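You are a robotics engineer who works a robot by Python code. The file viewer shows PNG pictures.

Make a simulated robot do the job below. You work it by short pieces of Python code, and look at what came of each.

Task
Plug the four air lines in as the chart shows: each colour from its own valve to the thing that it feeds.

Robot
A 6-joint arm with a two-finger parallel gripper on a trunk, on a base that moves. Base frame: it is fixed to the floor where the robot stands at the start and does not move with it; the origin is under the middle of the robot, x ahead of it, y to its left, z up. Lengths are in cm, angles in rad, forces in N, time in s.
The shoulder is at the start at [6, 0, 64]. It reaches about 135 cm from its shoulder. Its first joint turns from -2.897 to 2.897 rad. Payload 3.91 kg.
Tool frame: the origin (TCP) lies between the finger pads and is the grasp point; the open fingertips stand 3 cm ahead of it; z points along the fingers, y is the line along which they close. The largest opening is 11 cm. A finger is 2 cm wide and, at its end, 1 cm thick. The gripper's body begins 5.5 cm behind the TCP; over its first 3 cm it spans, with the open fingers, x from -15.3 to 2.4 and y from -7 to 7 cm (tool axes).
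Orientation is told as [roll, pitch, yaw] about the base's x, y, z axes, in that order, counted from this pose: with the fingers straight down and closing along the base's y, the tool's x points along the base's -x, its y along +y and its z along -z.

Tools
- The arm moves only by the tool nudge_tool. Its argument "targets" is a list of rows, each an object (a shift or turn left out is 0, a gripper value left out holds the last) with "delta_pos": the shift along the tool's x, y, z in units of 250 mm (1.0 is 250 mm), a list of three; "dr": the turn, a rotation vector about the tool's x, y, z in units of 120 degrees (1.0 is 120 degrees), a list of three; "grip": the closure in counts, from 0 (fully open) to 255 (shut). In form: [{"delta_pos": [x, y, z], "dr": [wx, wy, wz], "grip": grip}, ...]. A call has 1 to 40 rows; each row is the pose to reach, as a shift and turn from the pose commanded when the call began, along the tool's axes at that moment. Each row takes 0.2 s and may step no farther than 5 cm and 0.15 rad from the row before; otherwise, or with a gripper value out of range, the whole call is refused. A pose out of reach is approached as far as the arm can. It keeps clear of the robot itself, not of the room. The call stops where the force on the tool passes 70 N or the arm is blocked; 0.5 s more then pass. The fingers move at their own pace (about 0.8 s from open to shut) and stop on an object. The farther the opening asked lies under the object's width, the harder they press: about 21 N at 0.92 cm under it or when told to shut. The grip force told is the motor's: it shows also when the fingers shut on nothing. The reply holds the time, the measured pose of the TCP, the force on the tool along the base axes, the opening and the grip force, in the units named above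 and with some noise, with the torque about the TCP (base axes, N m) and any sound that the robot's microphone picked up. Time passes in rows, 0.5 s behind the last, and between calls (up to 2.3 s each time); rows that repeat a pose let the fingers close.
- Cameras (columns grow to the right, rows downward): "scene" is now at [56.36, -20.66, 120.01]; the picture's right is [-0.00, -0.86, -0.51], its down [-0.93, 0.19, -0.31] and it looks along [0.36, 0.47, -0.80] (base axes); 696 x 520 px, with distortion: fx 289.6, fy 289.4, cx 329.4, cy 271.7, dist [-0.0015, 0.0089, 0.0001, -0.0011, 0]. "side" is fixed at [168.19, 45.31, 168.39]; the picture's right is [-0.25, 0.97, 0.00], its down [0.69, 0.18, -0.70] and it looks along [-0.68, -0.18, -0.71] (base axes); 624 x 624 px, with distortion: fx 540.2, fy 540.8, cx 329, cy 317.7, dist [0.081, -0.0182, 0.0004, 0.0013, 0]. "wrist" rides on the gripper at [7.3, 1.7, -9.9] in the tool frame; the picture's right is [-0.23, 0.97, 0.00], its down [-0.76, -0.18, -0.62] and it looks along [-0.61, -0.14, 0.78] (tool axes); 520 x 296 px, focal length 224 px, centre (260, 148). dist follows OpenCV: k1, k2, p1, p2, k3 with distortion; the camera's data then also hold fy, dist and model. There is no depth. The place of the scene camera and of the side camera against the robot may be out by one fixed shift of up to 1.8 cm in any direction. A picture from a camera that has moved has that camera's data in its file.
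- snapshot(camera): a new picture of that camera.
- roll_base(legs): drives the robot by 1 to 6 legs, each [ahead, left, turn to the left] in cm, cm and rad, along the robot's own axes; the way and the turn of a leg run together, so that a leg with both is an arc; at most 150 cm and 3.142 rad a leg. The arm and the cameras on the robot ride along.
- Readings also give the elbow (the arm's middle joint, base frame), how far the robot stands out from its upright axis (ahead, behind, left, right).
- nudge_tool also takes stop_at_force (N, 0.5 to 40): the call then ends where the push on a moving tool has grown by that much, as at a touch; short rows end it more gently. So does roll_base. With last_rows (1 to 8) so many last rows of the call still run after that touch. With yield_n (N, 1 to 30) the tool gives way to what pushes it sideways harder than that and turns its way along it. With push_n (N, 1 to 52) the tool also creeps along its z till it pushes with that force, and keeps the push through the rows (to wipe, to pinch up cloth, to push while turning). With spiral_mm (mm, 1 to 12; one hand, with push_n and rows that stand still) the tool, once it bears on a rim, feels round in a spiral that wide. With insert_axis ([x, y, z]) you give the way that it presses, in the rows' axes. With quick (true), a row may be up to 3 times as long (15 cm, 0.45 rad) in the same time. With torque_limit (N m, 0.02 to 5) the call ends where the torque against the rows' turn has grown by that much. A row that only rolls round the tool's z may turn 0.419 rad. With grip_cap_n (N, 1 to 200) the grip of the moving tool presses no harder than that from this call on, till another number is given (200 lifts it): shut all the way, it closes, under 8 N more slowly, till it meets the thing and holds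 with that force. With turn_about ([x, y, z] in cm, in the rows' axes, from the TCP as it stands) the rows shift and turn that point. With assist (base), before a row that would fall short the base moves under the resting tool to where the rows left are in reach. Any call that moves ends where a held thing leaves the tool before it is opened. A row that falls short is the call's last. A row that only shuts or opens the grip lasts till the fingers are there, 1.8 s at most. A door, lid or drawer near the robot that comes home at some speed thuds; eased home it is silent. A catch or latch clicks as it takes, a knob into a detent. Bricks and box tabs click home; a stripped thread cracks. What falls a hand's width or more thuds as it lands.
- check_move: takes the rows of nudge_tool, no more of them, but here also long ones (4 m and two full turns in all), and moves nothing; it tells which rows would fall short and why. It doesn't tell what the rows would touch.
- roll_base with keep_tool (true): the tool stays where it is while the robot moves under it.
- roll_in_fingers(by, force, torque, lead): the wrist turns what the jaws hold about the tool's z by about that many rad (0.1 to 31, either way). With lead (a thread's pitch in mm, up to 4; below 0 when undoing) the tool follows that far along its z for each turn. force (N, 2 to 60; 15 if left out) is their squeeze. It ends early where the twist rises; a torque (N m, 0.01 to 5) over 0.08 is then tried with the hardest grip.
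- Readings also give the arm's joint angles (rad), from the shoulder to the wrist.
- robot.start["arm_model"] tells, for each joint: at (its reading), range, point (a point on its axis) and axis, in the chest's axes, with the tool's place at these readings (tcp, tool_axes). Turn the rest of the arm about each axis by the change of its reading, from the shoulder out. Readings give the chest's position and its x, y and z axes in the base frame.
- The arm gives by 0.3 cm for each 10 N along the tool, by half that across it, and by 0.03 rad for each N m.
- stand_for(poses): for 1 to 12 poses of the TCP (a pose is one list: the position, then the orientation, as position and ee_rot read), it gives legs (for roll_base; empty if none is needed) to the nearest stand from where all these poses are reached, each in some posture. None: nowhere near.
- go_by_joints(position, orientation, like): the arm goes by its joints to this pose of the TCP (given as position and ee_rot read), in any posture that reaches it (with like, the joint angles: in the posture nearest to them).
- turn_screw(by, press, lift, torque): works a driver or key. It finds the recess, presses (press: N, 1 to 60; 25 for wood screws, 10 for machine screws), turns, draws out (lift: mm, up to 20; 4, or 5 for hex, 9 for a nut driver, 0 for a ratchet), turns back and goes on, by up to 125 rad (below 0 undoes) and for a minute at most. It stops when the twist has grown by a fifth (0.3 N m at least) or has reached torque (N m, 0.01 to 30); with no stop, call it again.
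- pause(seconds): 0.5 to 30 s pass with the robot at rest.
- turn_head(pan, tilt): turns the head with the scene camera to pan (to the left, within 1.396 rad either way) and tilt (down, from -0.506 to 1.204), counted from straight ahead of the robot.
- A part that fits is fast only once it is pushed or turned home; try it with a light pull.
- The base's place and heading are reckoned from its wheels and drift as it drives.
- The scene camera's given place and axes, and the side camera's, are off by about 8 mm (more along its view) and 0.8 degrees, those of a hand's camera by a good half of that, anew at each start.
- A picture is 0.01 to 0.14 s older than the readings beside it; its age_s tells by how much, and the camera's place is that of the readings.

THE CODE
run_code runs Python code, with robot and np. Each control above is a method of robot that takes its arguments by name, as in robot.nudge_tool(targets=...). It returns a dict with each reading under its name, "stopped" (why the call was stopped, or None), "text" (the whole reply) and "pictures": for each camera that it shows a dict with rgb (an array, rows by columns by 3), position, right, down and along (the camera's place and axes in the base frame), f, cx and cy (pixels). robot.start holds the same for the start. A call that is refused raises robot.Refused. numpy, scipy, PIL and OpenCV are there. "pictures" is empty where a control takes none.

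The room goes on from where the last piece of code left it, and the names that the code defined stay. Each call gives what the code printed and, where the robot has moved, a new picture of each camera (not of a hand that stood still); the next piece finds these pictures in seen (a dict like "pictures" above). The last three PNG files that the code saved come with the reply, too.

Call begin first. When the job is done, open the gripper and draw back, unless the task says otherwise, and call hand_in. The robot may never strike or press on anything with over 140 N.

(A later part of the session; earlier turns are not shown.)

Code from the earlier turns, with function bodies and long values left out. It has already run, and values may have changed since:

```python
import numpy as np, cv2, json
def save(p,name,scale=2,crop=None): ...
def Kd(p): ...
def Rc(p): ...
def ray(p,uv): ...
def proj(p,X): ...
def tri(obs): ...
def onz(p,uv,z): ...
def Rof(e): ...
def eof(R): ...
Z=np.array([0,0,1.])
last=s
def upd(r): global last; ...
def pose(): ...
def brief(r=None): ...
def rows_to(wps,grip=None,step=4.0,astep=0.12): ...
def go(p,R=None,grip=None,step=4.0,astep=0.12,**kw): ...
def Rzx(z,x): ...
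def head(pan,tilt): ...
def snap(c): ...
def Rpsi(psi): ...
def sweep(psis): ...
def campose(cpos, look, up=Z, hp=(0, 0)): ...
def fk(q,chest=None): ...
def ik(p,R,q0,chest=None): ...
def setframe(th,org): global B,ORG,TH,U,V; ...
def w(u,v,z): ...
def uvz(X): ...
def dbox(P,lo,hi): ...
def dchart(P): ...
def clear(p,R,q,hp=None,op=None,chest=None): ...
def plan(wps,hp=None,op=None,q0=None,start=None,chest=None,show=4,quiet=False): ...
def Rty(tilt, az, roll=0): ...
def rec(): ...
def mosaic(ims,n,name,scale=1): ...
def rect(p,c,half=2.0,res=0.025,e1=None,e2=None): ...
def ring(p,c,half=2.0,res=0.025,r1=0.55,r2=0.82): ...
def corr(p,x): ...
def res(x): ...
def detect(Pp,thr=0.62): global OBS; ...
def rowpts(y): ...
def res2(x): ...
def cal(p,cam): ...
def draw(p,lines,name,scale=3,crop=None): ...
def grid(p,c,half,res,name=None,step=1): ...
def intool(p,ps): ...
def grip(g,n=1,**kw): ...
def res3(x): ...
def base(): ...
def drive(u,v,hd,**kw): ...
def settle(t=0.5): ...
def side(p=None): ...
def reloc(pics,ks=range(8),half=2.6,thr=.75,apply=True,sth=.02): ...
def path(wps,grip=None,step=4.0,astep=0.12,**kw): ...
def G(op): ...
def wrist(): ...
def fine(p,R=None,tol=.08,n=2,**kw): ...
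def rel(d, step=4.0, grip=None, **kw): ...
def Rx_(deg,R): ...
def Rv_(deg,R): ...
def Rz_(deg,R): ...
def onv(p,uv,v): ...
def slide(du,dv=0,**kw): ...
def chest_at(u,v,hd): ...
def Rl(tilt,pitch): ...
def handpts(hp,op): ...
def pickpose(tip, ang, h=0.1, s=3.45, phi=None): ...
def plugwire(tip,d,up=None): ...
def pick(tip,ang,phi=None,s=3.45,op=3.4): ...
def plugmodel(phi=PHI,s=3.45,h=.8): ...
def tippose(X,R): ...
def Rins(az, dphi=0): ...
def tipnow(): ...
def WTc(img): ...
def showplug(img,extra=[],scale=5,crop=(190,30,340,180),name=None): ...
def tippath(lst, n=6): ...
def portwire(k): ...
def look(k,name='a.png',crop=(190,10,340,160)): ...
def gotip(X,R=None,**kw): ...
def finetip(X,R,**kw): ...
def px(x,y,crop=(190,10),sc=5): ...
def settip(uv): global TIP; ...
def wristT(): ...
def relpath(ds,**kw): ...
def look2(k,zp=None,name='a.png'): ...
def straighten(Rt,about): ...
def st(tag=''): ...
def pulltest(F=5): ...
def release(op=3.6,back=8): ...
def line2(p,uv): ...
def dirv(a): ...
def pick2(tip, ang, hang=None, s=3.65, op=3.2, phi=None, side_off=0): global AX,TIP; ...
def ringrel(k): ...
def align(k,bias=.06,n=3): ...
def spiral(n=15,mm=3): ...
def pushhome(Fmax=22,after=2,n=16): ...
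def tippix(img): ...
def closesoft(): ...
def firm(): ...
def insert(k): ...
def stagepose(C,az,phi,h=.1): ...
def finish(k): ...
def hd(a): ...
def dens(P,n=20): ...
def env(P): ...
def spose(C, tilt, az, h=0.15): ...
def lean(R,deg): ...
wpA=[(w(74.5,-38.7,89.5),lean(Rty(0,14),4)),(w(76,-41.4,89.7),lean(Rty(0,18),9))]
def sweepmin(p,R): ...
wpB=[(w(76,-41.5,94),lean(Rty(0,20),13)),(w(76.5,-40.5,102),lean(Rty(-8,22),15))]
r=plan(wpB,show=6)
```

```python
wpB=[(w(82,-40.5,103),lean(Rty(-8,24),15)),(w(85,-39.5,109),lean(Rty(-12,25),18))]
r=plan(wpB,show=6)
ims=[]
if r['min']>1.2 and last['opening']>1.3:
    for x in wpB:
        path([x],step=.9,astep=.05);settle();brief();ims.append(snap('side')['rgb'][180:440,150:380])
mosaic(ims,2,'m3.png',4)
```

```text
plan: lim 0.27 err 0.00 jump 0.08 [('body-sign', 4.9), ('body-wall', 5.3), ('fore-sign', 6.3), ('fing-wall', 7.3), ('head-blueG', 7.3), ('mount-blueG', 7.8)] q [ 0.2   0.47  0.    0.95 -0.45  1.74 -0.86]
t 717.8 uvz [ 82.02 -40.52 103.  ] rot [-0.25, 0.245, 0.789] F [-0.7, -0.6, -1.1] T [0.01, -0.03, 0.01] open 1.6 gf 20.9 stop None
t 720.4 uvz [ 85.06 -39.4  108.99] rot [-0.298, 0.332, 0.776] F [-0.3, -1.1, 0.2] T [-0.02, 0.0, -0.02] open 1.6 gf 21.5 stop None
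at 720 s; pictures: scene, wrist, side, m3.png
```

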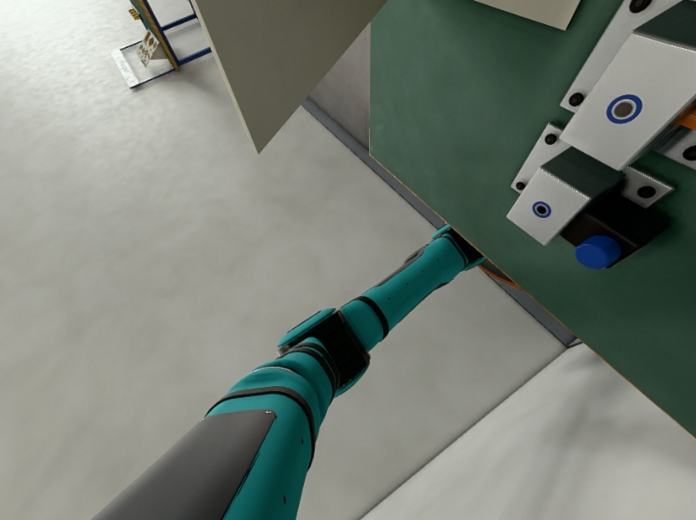

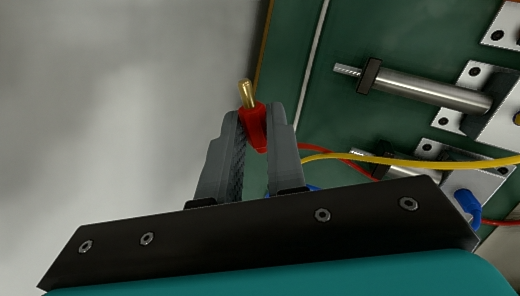

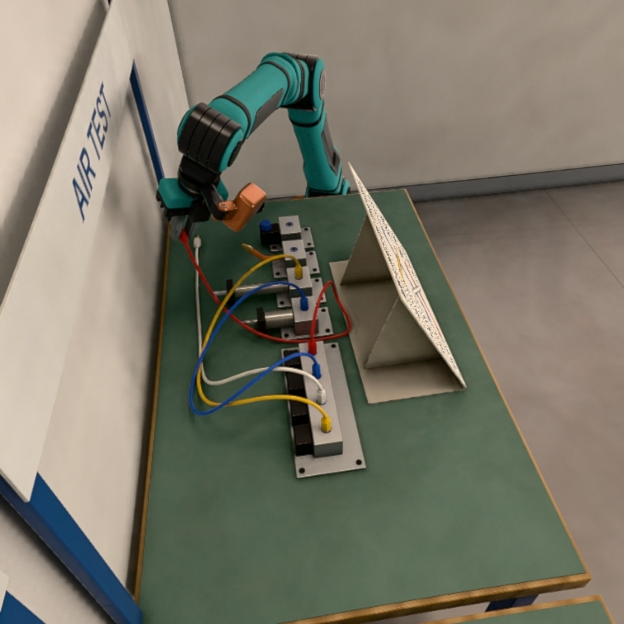

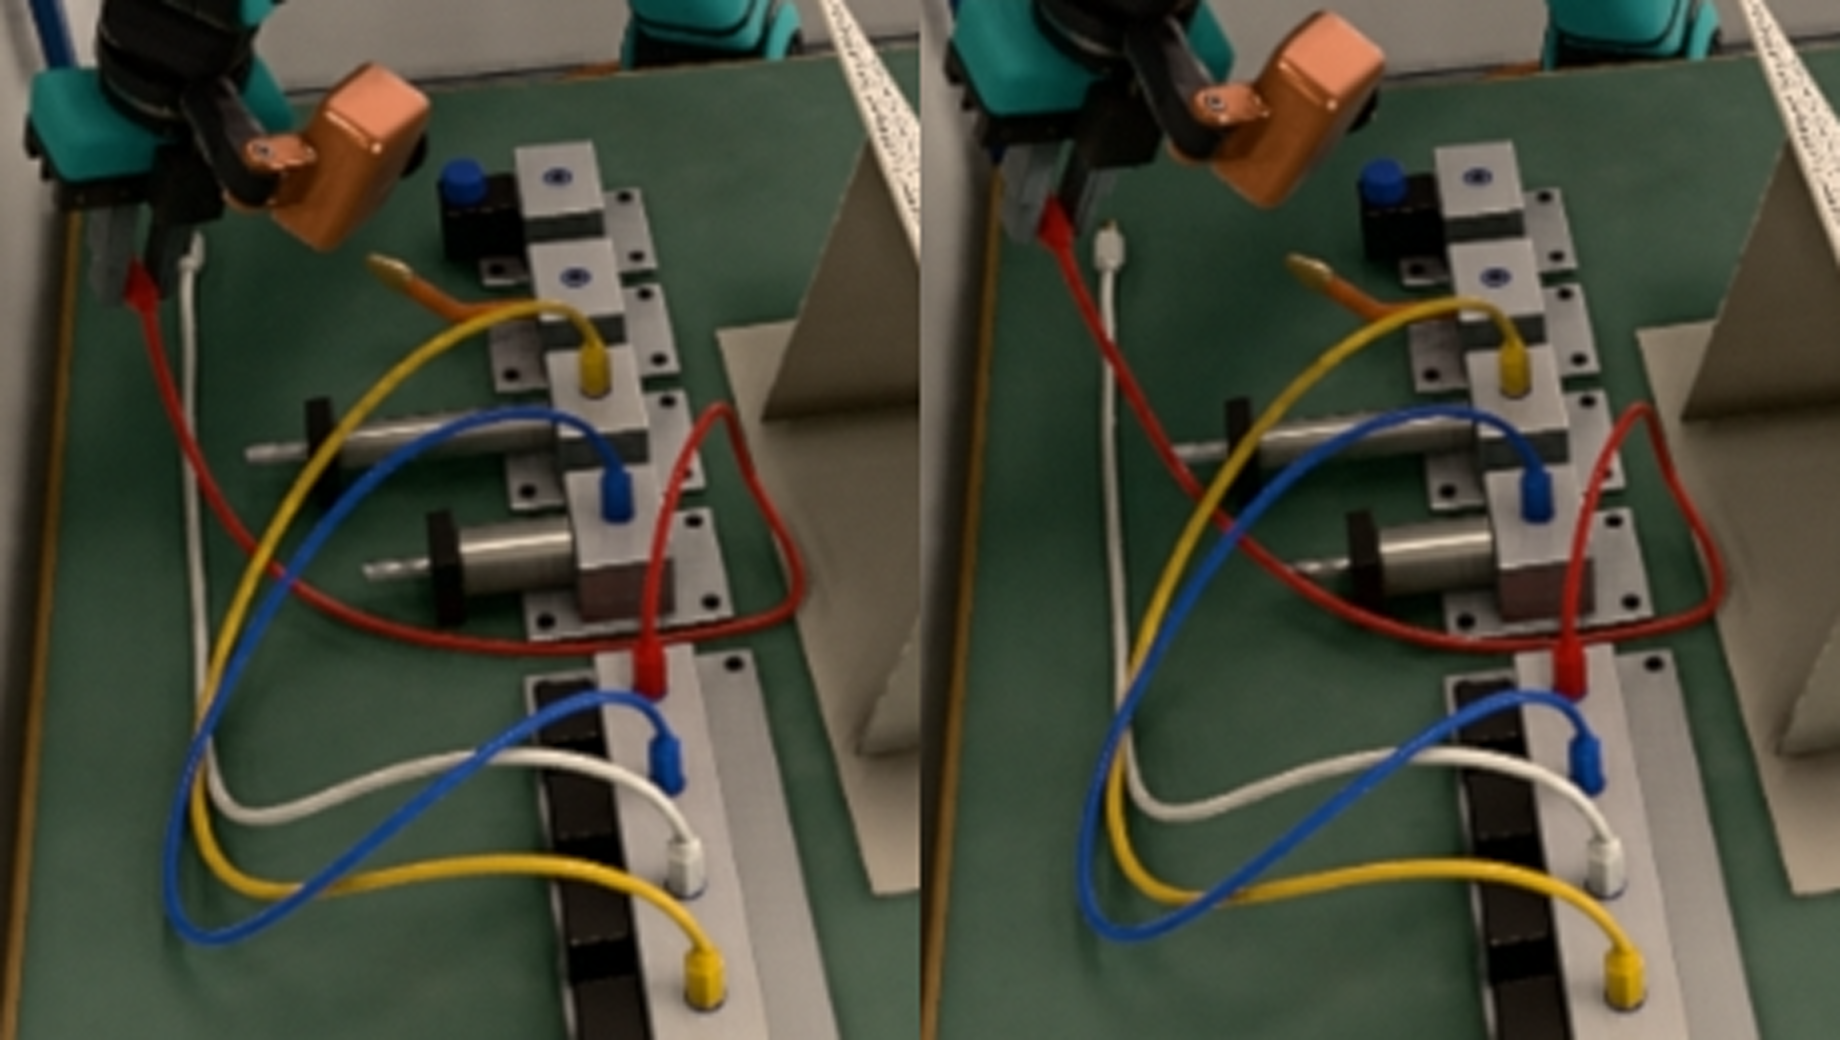

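```python
wpB=[(w(80,-35,110),lean(Rty(-12,20),12)),(w(71,-33,106),lean(Rty(-10,12),6))]
r=plan(wpB,show=6)
ims=[]
if r['min']>1.2 and last['opening']>1.3:
    for x in wpB:
        path([x],step=.9,astep=.05);settle();brief();ims.append(snap('side')['rgb'][180:440,150:380])
mosaic(ims,2,'m3.png',4)
```

```text
plan: lim 0.24 err 0.00 jump 0.08 [('body-sign', 5.8), ('body-wall', 8.3), ('wcam-sign', 9.6), ('fing-blueG', 9.6), ('fore-sign', 9.7), ('fing-wall', 9.8)] q [ 0.25  0.19  0.    1.38 -0.2   1.67 -0.64]
t 723.1 uvz [ 80.19 -34.91 110.04] rot [-0.205, 0.279, 0.713] F [0.7, -0.3, -0.4] T [0.02, 0.0, 0.02] open 1.6 gf 21.0 stop None
t 726.3 uvz [ 70.99 -33.17 105.9 ] rot [-0.104, 0.201, 0.615] F [0.5, 0.5, -0.2] T [-0.02, 0.03, 0.01] open 1.6 gf 20.9 stop None
at 726 s; pictures: scene, wrist, side, m3.png
```

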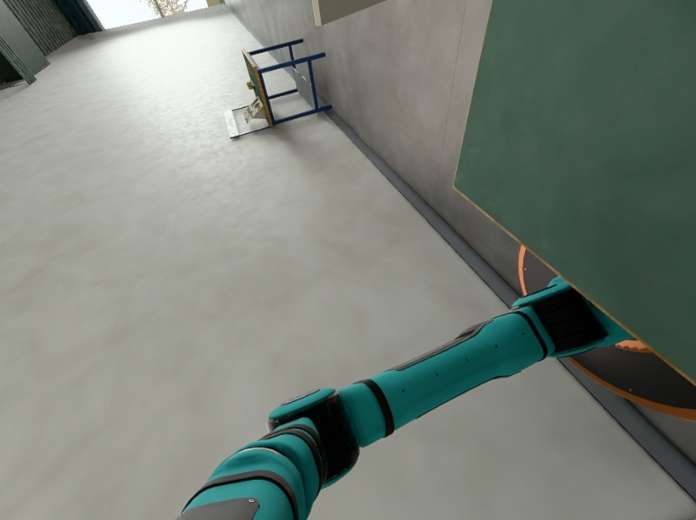

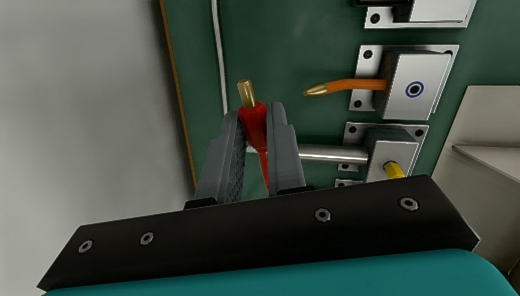

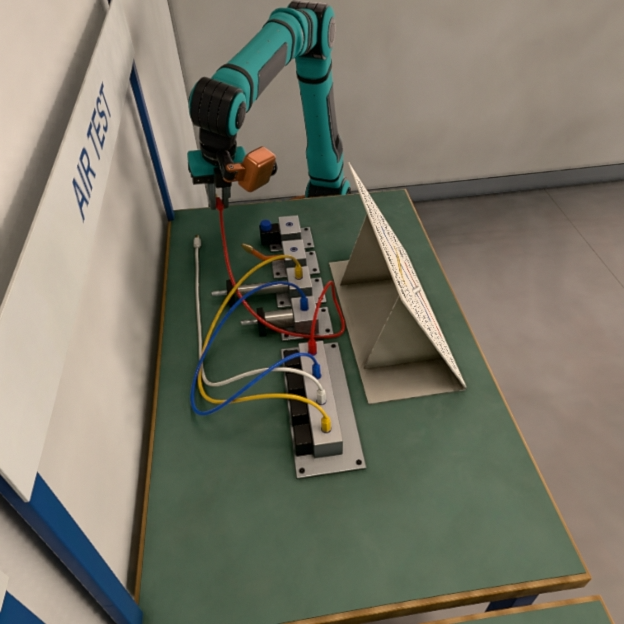

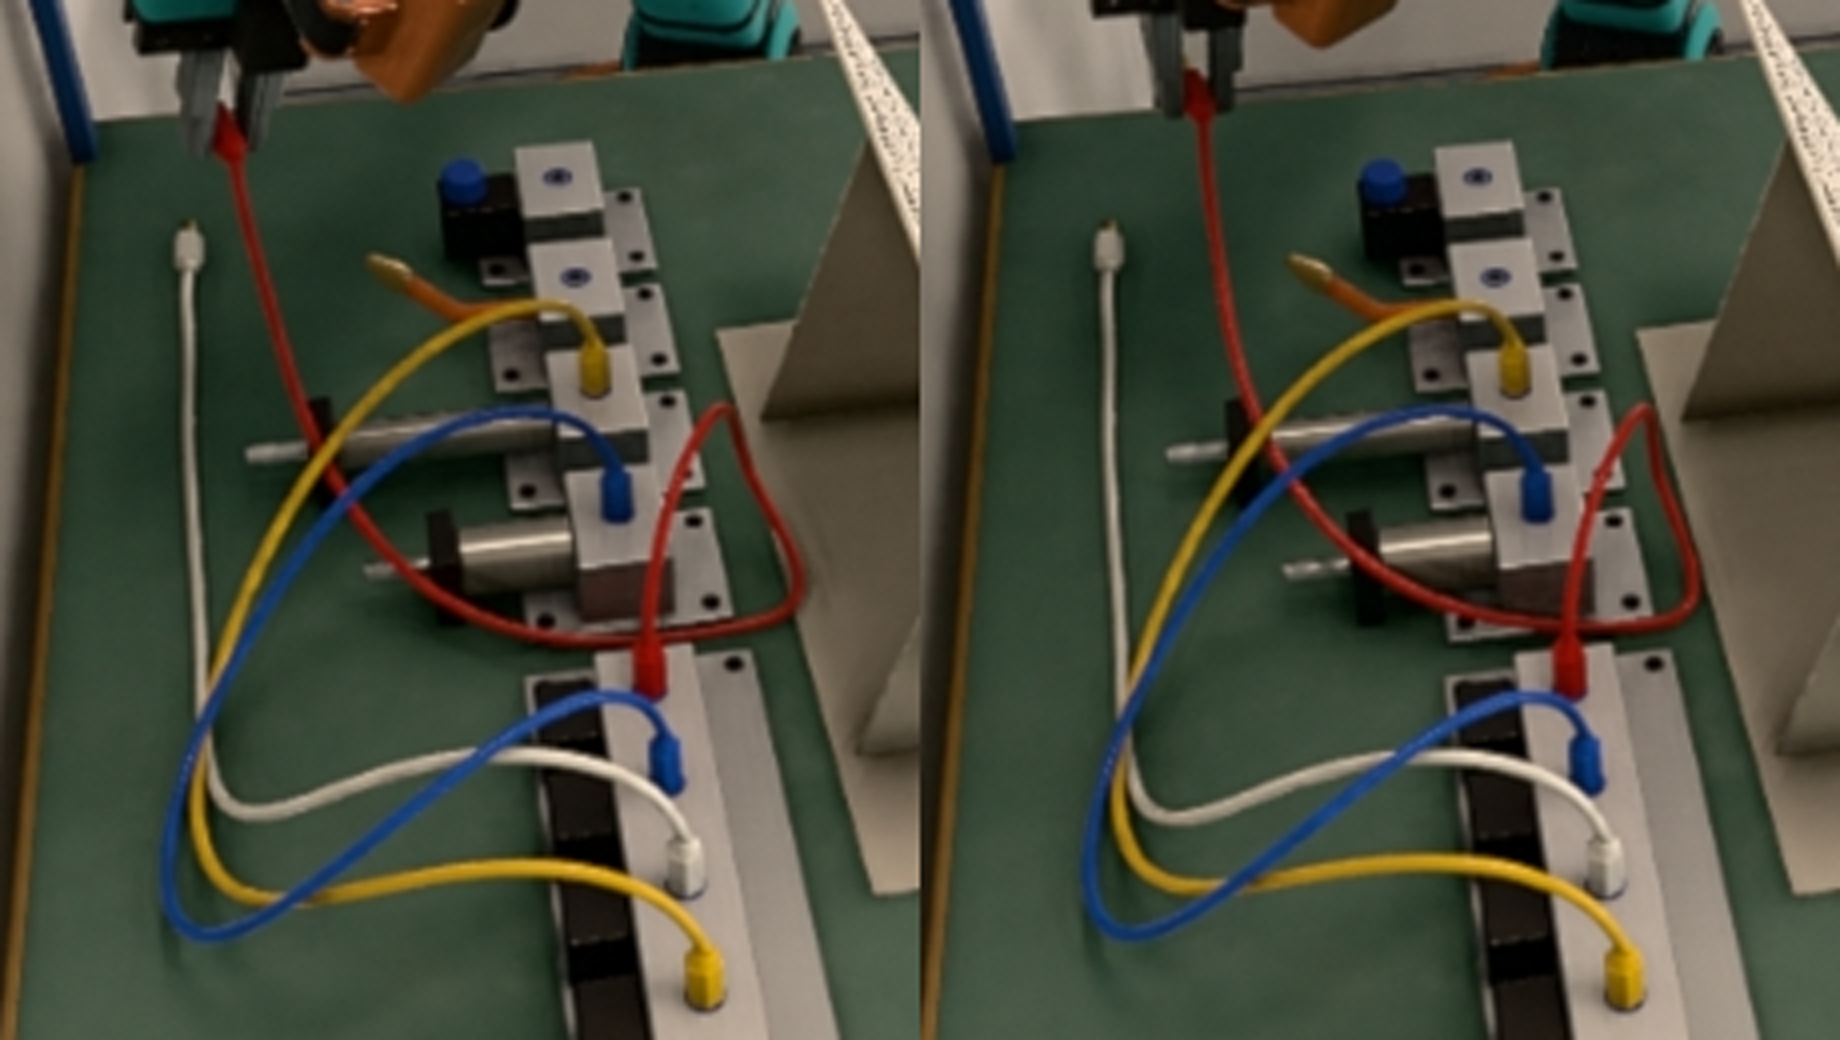

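```python
qq=np.array([.4,.3,0,1.5,-.5,1.8,-.6])
for cu in(58,60,62,64):
    for cv in(-36.5,):
        for ang in(178,186,194):
            tip=np.array([cu,cv])+3.0*dirv(ang)
            p,R=pickpose(tip,ang,h=.1,s=3.25,phi=40);q,e=ik(p,R,qq)
            c=clear(p,R,q,hp=(-1.39,.6),op=3.0);o=sorted([(d,k) for k,d in c.items() if k!=('fing','table')])[:4]
            print(cu,cv,ang,round(e,2),[(a+'-'+b,round(float(d),1)) for d,(a,b) in o],q.round(2))
```

```text
58 -36.5 178 0.01 [('head-wall', 1.9), ('head-table', 2.9), ('body-nozzle', 3.1), ('body-knob', 3.8)] [ 0.35  0.26  0.    1.7  -0.32  1.81 -0.47]
58 -36.5 186 0.01 [('head-nozzle', 2.0), ('mount-nozzle', 2.2), ('head-table', 2.9), ('body-knob', 3.0)] [ 0.33  0.24  0.    1.72 -0.38  1.76 -0.57]
58 -36.5 194 0.02 [('head-nozzle', -0.1), ('mount-nozzle', 0.5), ('body-knob', 2.3), ('head-table', 2.9)] [ 0.3   0.22  0.    1.75 -0.45  1.71 -0.67]
60 -36.5 178 0.01 [('body-nozzle', 1.7), ('head-wall', 1.9), ('head-long', 2.6), ('head-table', 2.9)] [ 0.34  0.29  0.    1.66 -0.31  1.82 -0.46]
60 -36.5 186 0.01 [('head-long', 2.0), ('body-nozzle', 2.0), ('mount-nozzle', 2.4), ('head-table', 2.9)] [ 0.31  0.27  0.    1.68 -0.38  1.78 -0.56]
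60 -36.5 194 0.02 [('mount-nozzle', 0.7), ('head-nozzle', 1.5), ('head-long', 2.3), ('body-nozzle', 2.4)] [ 0.29  0.25  0.    1.71 -0.44  1.73 -0.66]
62 -36.5 178 0.01 [('body-nozzle', 0.2), ('head-long', 1.6), ('head-wall', 1.9), ('head-rod', 2.7)] [ 0.32  0.31  0.    1.62 -0.31  1.84 -0.45]
62 -36.5 186 0.01 [('body-nozzle', 0.7), ('head-long', 0.8), ('mount-nozzle', 2.3), ('head-rod', 2.8)] [ 0.3   0.3   0.    1.64 -0.37  1.79 -0.56]
62 -36.5 194 0.01 [('head-long', 0.9), ('mount-nozzle', 1.0), ('body-nozzle', 1.4), ('head-table', 2.9)] [ 0.28  0.28  0.    1.67 -0.43  1.74 -0.66]
64 -36.5 178 0.01 [('body-nozzle', -1.0), ('head-long', 1.3), ('head-wall', 1.9), ('head-rod', 2.1)] [ 0.31  0.34  0.    1.58 -0.3   1.85 -0.45]
64 -36.5 186 0.01 [('body-nozzle', -1.0), ('head-long', 0.4), ('head-rod', 1.6), ('mount-nozzle', 2.5)] [ 0.29  0.33  0.    1.6  -0.37  1.81 -0.55]
64 -36.5 194 0.01 [('body-nozzle', -0.4), ('head-long', 0.4), ('mount-nozzle', 1.1), ('head-rod', 1.2)] [ 0.27  0.31  0.    1.63 -0.43  1.76 -0.65]
at 726 s; pictures: none, as the robot has not moved
```

```python
P,R=pose();s_=sweepmin(P,R);print(s_)
if s_[0][1]>2: head(-1.39,.6);brief()
p,R=spose((58.8,-36.8),-2,7)
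wp=[(w(65,-34.5,100),Rty(-8,8)),(p+3*Z,R)]
r=plan(wp+[(p,R)],show=6)
ims=[]
for x in wp:
    if r['min']>0 and last['opening']>1.3 and not last['stopped']:
        path([x],step=.6,astep=.05,stop_at_force=4);brief();ims.append(snap('side')['rgb'][180:440,150:380])
mosaic(ims,2,'m3.png',4)
```

```text
[('head-sign', 5.8), ('head-wall', 8.8), ('body-sign', 9.3), ('fing-nozzle', 10.0), ('fore-sign', 10.2)]
t 729.4 uvz [ 70.91 -33.17 105.92] rot [-0.107, 0.192, 0.614] F [-0.1, -0.9, -0.2] T [-0.03, -0.02, 0.01] open 1.6 gf 21.6 stop None
 plan: lim 0.38 err 0.00 jump 0.07 [('fing-table', 0.2), ('head-wall', 2.9), ('body-knob', 4.8), ('head-sign', 6.1), ('body-wall', 6.3), ('fore-sign', 6.7)] q [ 0.45  0.06  0.    1.86 -0.02  1.25 -0.75]
t 733.2 uvz [ 65.05 -34.26 100.12] rot [0.003, 0.144, 0.556] F [1.0, 0.3, -0.4] T [0.01, 0.0, 0.01] open 1.6 gf 20.6 stop None
t 738.1 uvz [ 58.86 -36.8   91.22] rot [-0.004, 0.031, 0.538] F [0.0, -0.3, -0.1] T [0.04, -0.02, 0.02] open 1.6 gf 20.6 stop None
at 738 s; pictures: scene, wrist, side, m3.png
```

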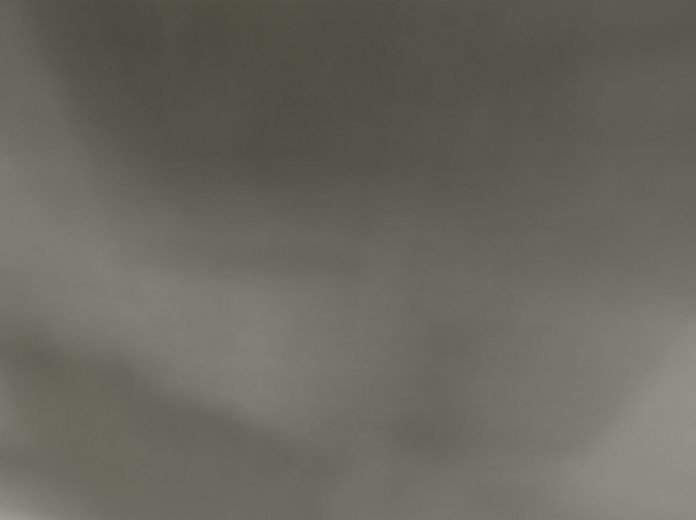

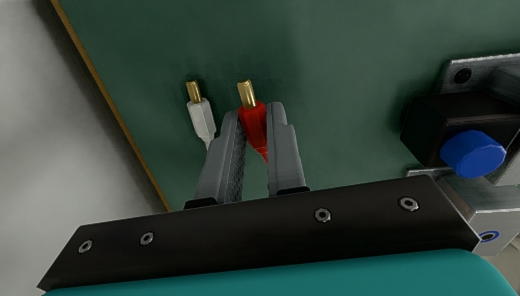

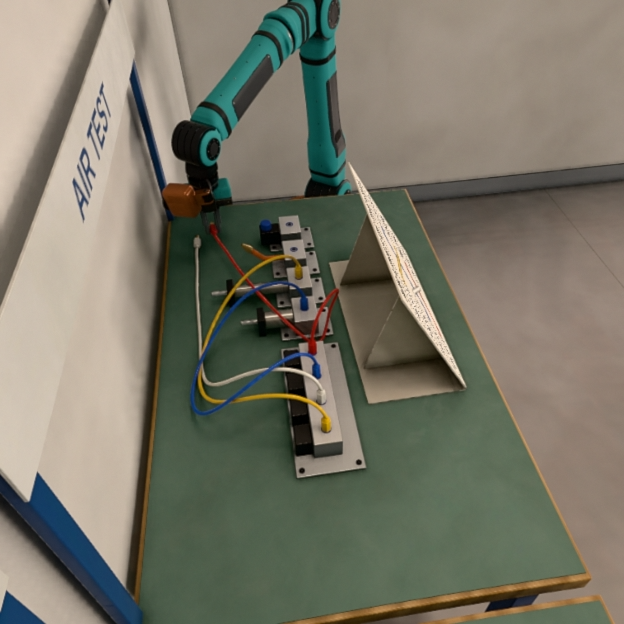

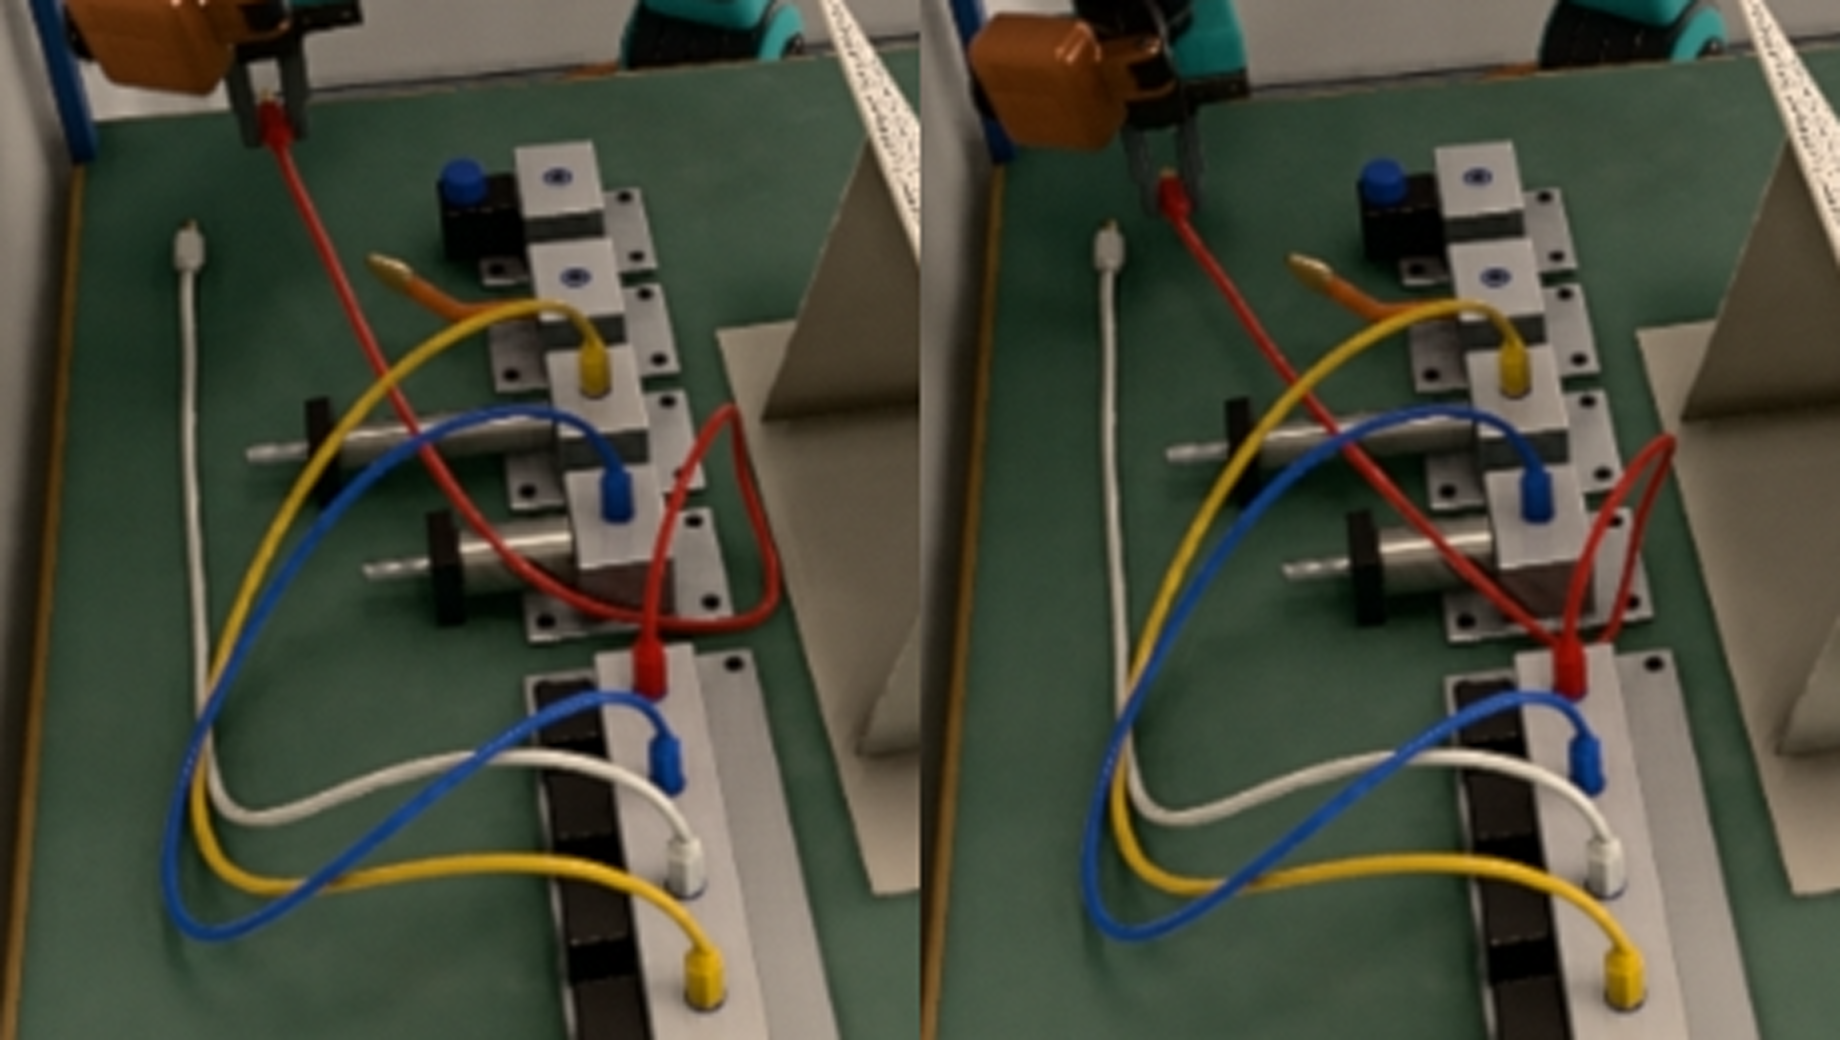

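```python
go(p+1.5*Z-2.2*hd(10),R,step=.4,stop_at_force=3);brief()
go(p+1.0*Z,R,step=.4);settle();brief()
rel(-1.4*Z,step=.1,stop_at_force=2.5);brief()
ims=[snap('wrist')['rgb'][30:220,150:360]]
grip(G(2.1),2);settle(1);brief();ims.append(snap('wrist')['rgb'][30:220,150:360])
mosaic(ims,2,'m3.png',4)
```

```text
t 740.0 uvz [ 56.65 -37.27  89.51] rot [0.008, 0.033, 0.539] F [-0.4, -0.2, -0.4] T [0.02, -0.03, 0.01] open 1.6 gf 20.9 stop None
t 742.0 uvz [ 58.71 -36.9   89.11] rot [0.0, 0.034, 0.54] F [-0.4, 0.3, 0.5] T [0.0, 0.0, -0.03] open 1.6 gf 20.8 stop None
t 745.4 uvz [ 58.81 -36.71  88.13] rot [0.0, 0.034, 0.54] F [0.6, 1.0, -0.4] T [-0.03, -0.01, -0.01] open 1.6 gf 21.1 stop stopped in row 14: the force on the tool changed by as much as was asked; the commanded pose now lies on the row's line, as far along as the tool got
t 747.1 uvz [ 58.83 -36.89  88.  ] rot [0.001, 0.042, 0.541] F [-0.2, -0.3, 1.6] T [0.0, 0.01, -0.01] open 2.1 gf 0.1 stop None
at 747 s; pictures: scene, wrist, side, m3.png
```

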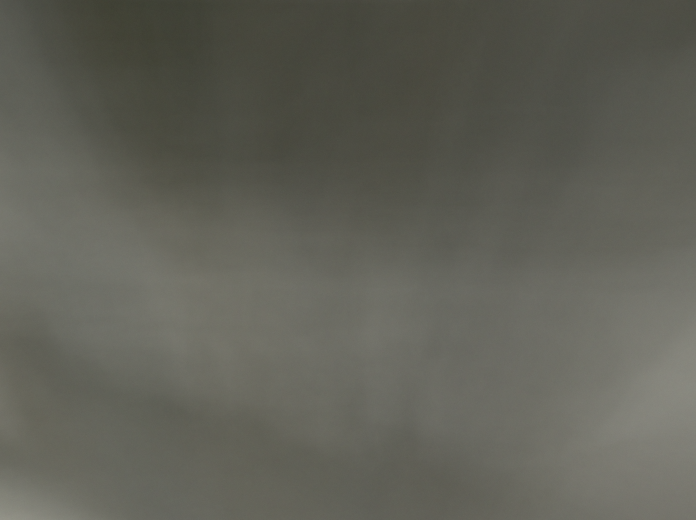

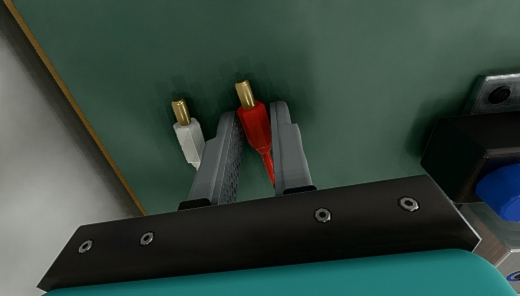

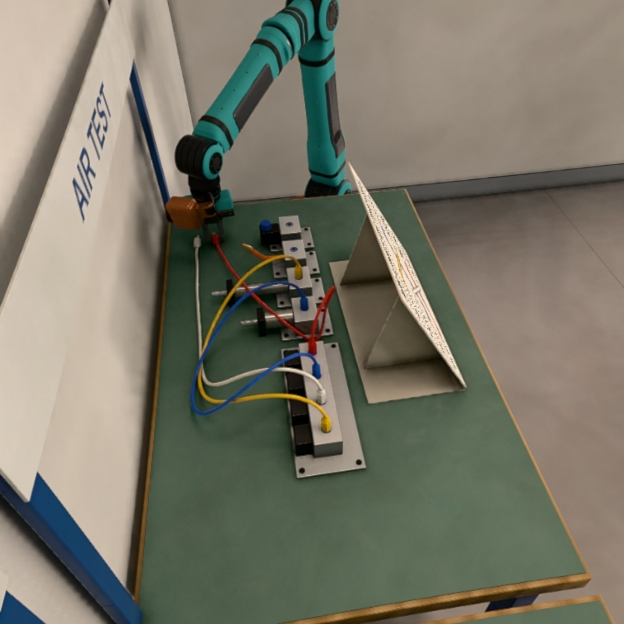

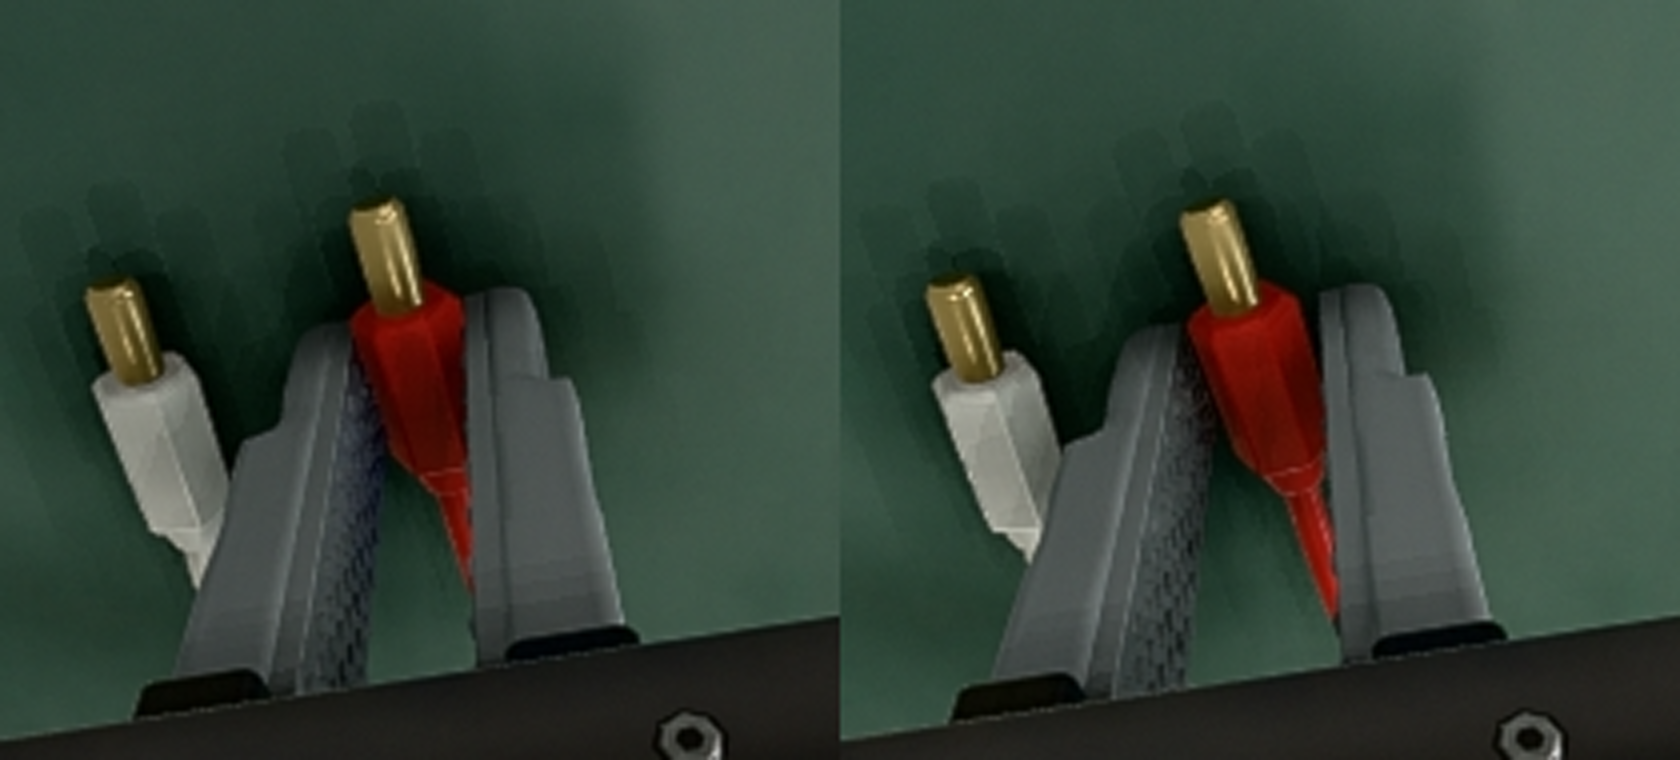

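```python
grip(G(3.0),1);rel(3.5*Z,step=1);brief()
g1=grid(wrist(),w(58.5,-37.5,85.8),5,.0125)
p,R=pickpose((55.8,-37.15),187,h=4,s=3.25,phi=40)
p0,_=pickpose((55.8,-37.15),187,h=.1,s=3.25,phi=40)
r=plan([(p,R),(p0,R)],op=3.0,show=7)
r=plan([(p,R)],op=3.0,show=4)
if r['min']>1.5:
    fine(p,R,step=1.5,astep=.08,n=1);brief()
    g2=grid(wrist(),w(58.5,-37.5,85.8),5,.0125)
    mosaic([g1,g2],2,'m3.png')
```

```text
t 748.9 uvz [ 58.74 -36.86  91.69] rot [-0.006, 0.042, 0.54] F [-0.3, 0.4, -0.5] T [-0.02, -0.02, 0.01] open 2.99 gf 0.1 stop None
 plan: lim 0.18 err 0.00 jump 0.08 [('fing-table', 0.2), ('mount-nozzle', 2.2), ('head-nozzle', 2.4), ('head-table', 2.9), ('head-long', 3.0), ('body-nozzle', 3.0), ('head-wall', 3.2)] q [ 0.32  0.25  0.    1.71 -0.39  1.76 -0.58]
 plan: lim 0.18 err 0.00 jump 0.08 [('head-wall', 3.2), ('mount-nozzle', 3.6), ('fing-table', 3.6), ('head-nozzle', 3.6)] q [ 0.32  0.24  0.    1.66 -0.4   1.83 -0.61]
t 752.8 uvz [ 60.09 -36.57  91.83] rot [0.007, 0.701, 0.545] F [-0.1, -0.9, 0.7] T [-0.01, 0.0, 0.01] open 2.99 gf 0.0 stop None
at 753 s; pictures: scene, wrist, side, m3.png
```

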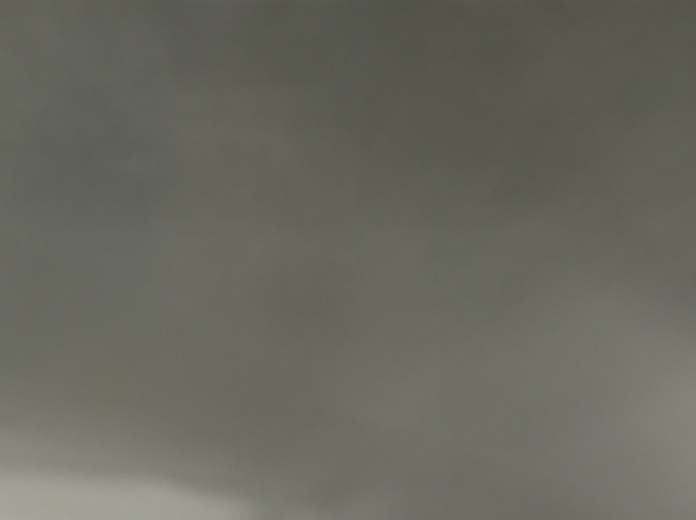

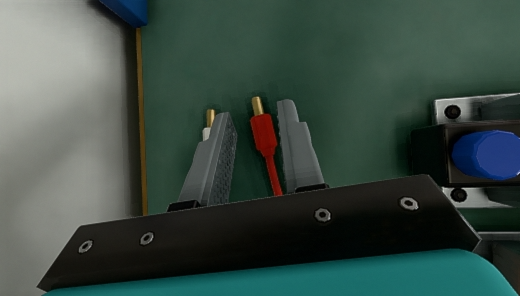

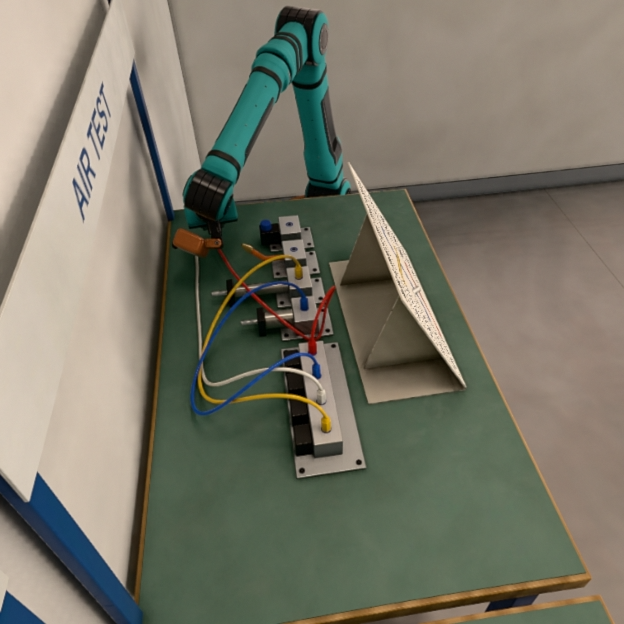

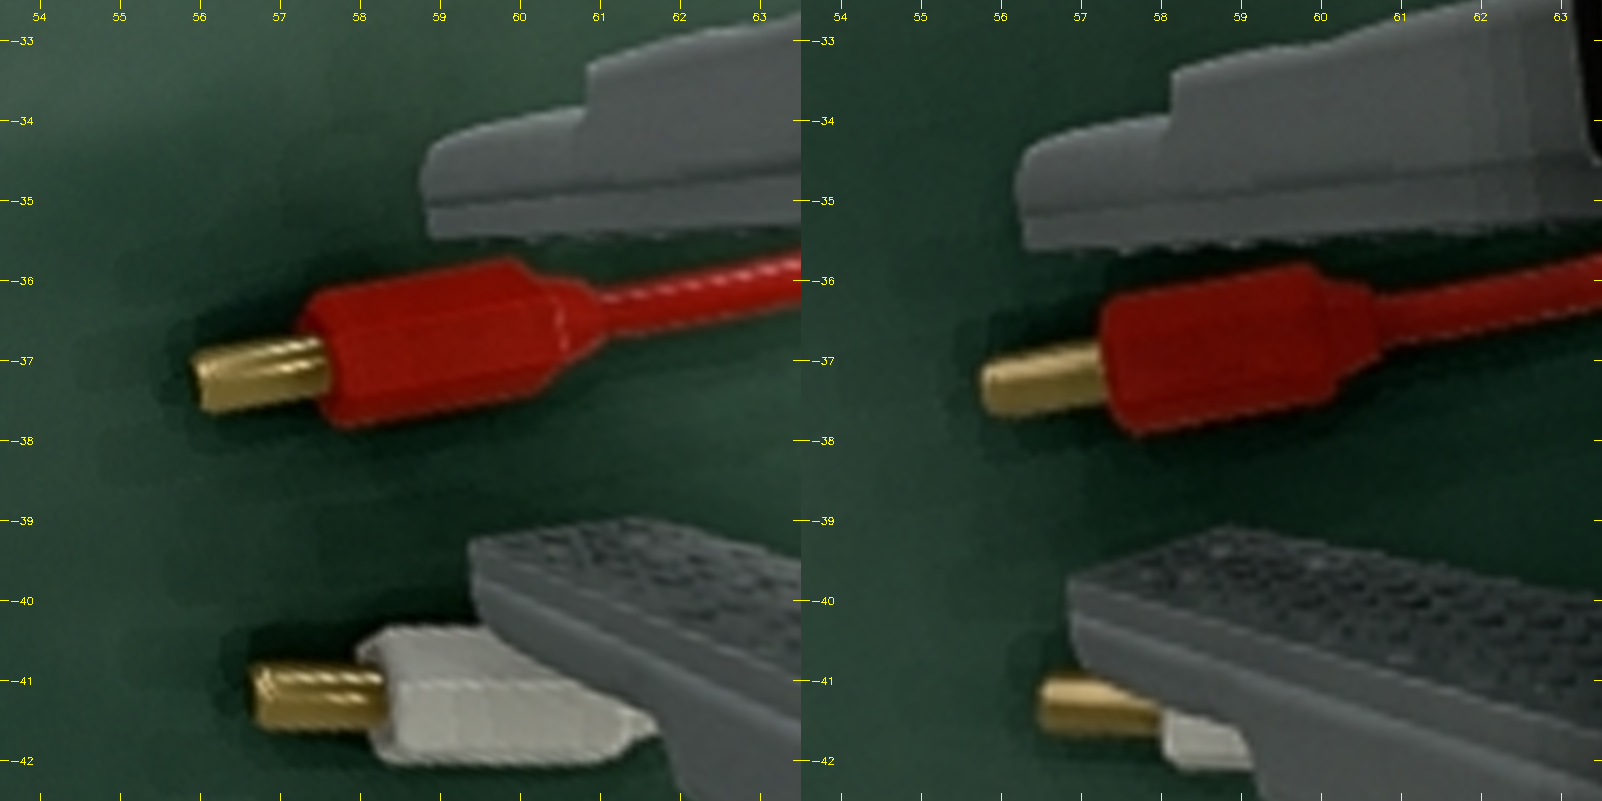

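```python
r_=pick2((55.8,-37.33),189.5,hang=188,op=3.0,s=3.25,phi=40)
ims=[showplug(snap('wrist'))]
if r_ is not None: ims+=closesoft()
mosaic(ims,2,'m3.png')
```

```text
t 758.6 uvz [ 60.15 -36.87  87.99] rot [-0.002, 0.698, 0.555] F [0.1, 0.3, 1.6] T [0.05, 0.04, -0.01] open 2.99 gf 0.0 stop stopped in row 9: the force on the tool changed by as much as was asked; the commanded pose now lies on the row's line, as far along as the tool got
corner over bench 0.02
t 761.1 uvz [ 60.13 -36.84  87.99] rot [0.001, 0.697, 0.555] F [-0.1, -0.5, 0.6] T [-0.03, 0.02, 0.01] open 1.63 gf 8.1 stop None
tip px [248.48415718  83.28858188]
at 761 s; pictures: scene, wrist, side, m3.png
```

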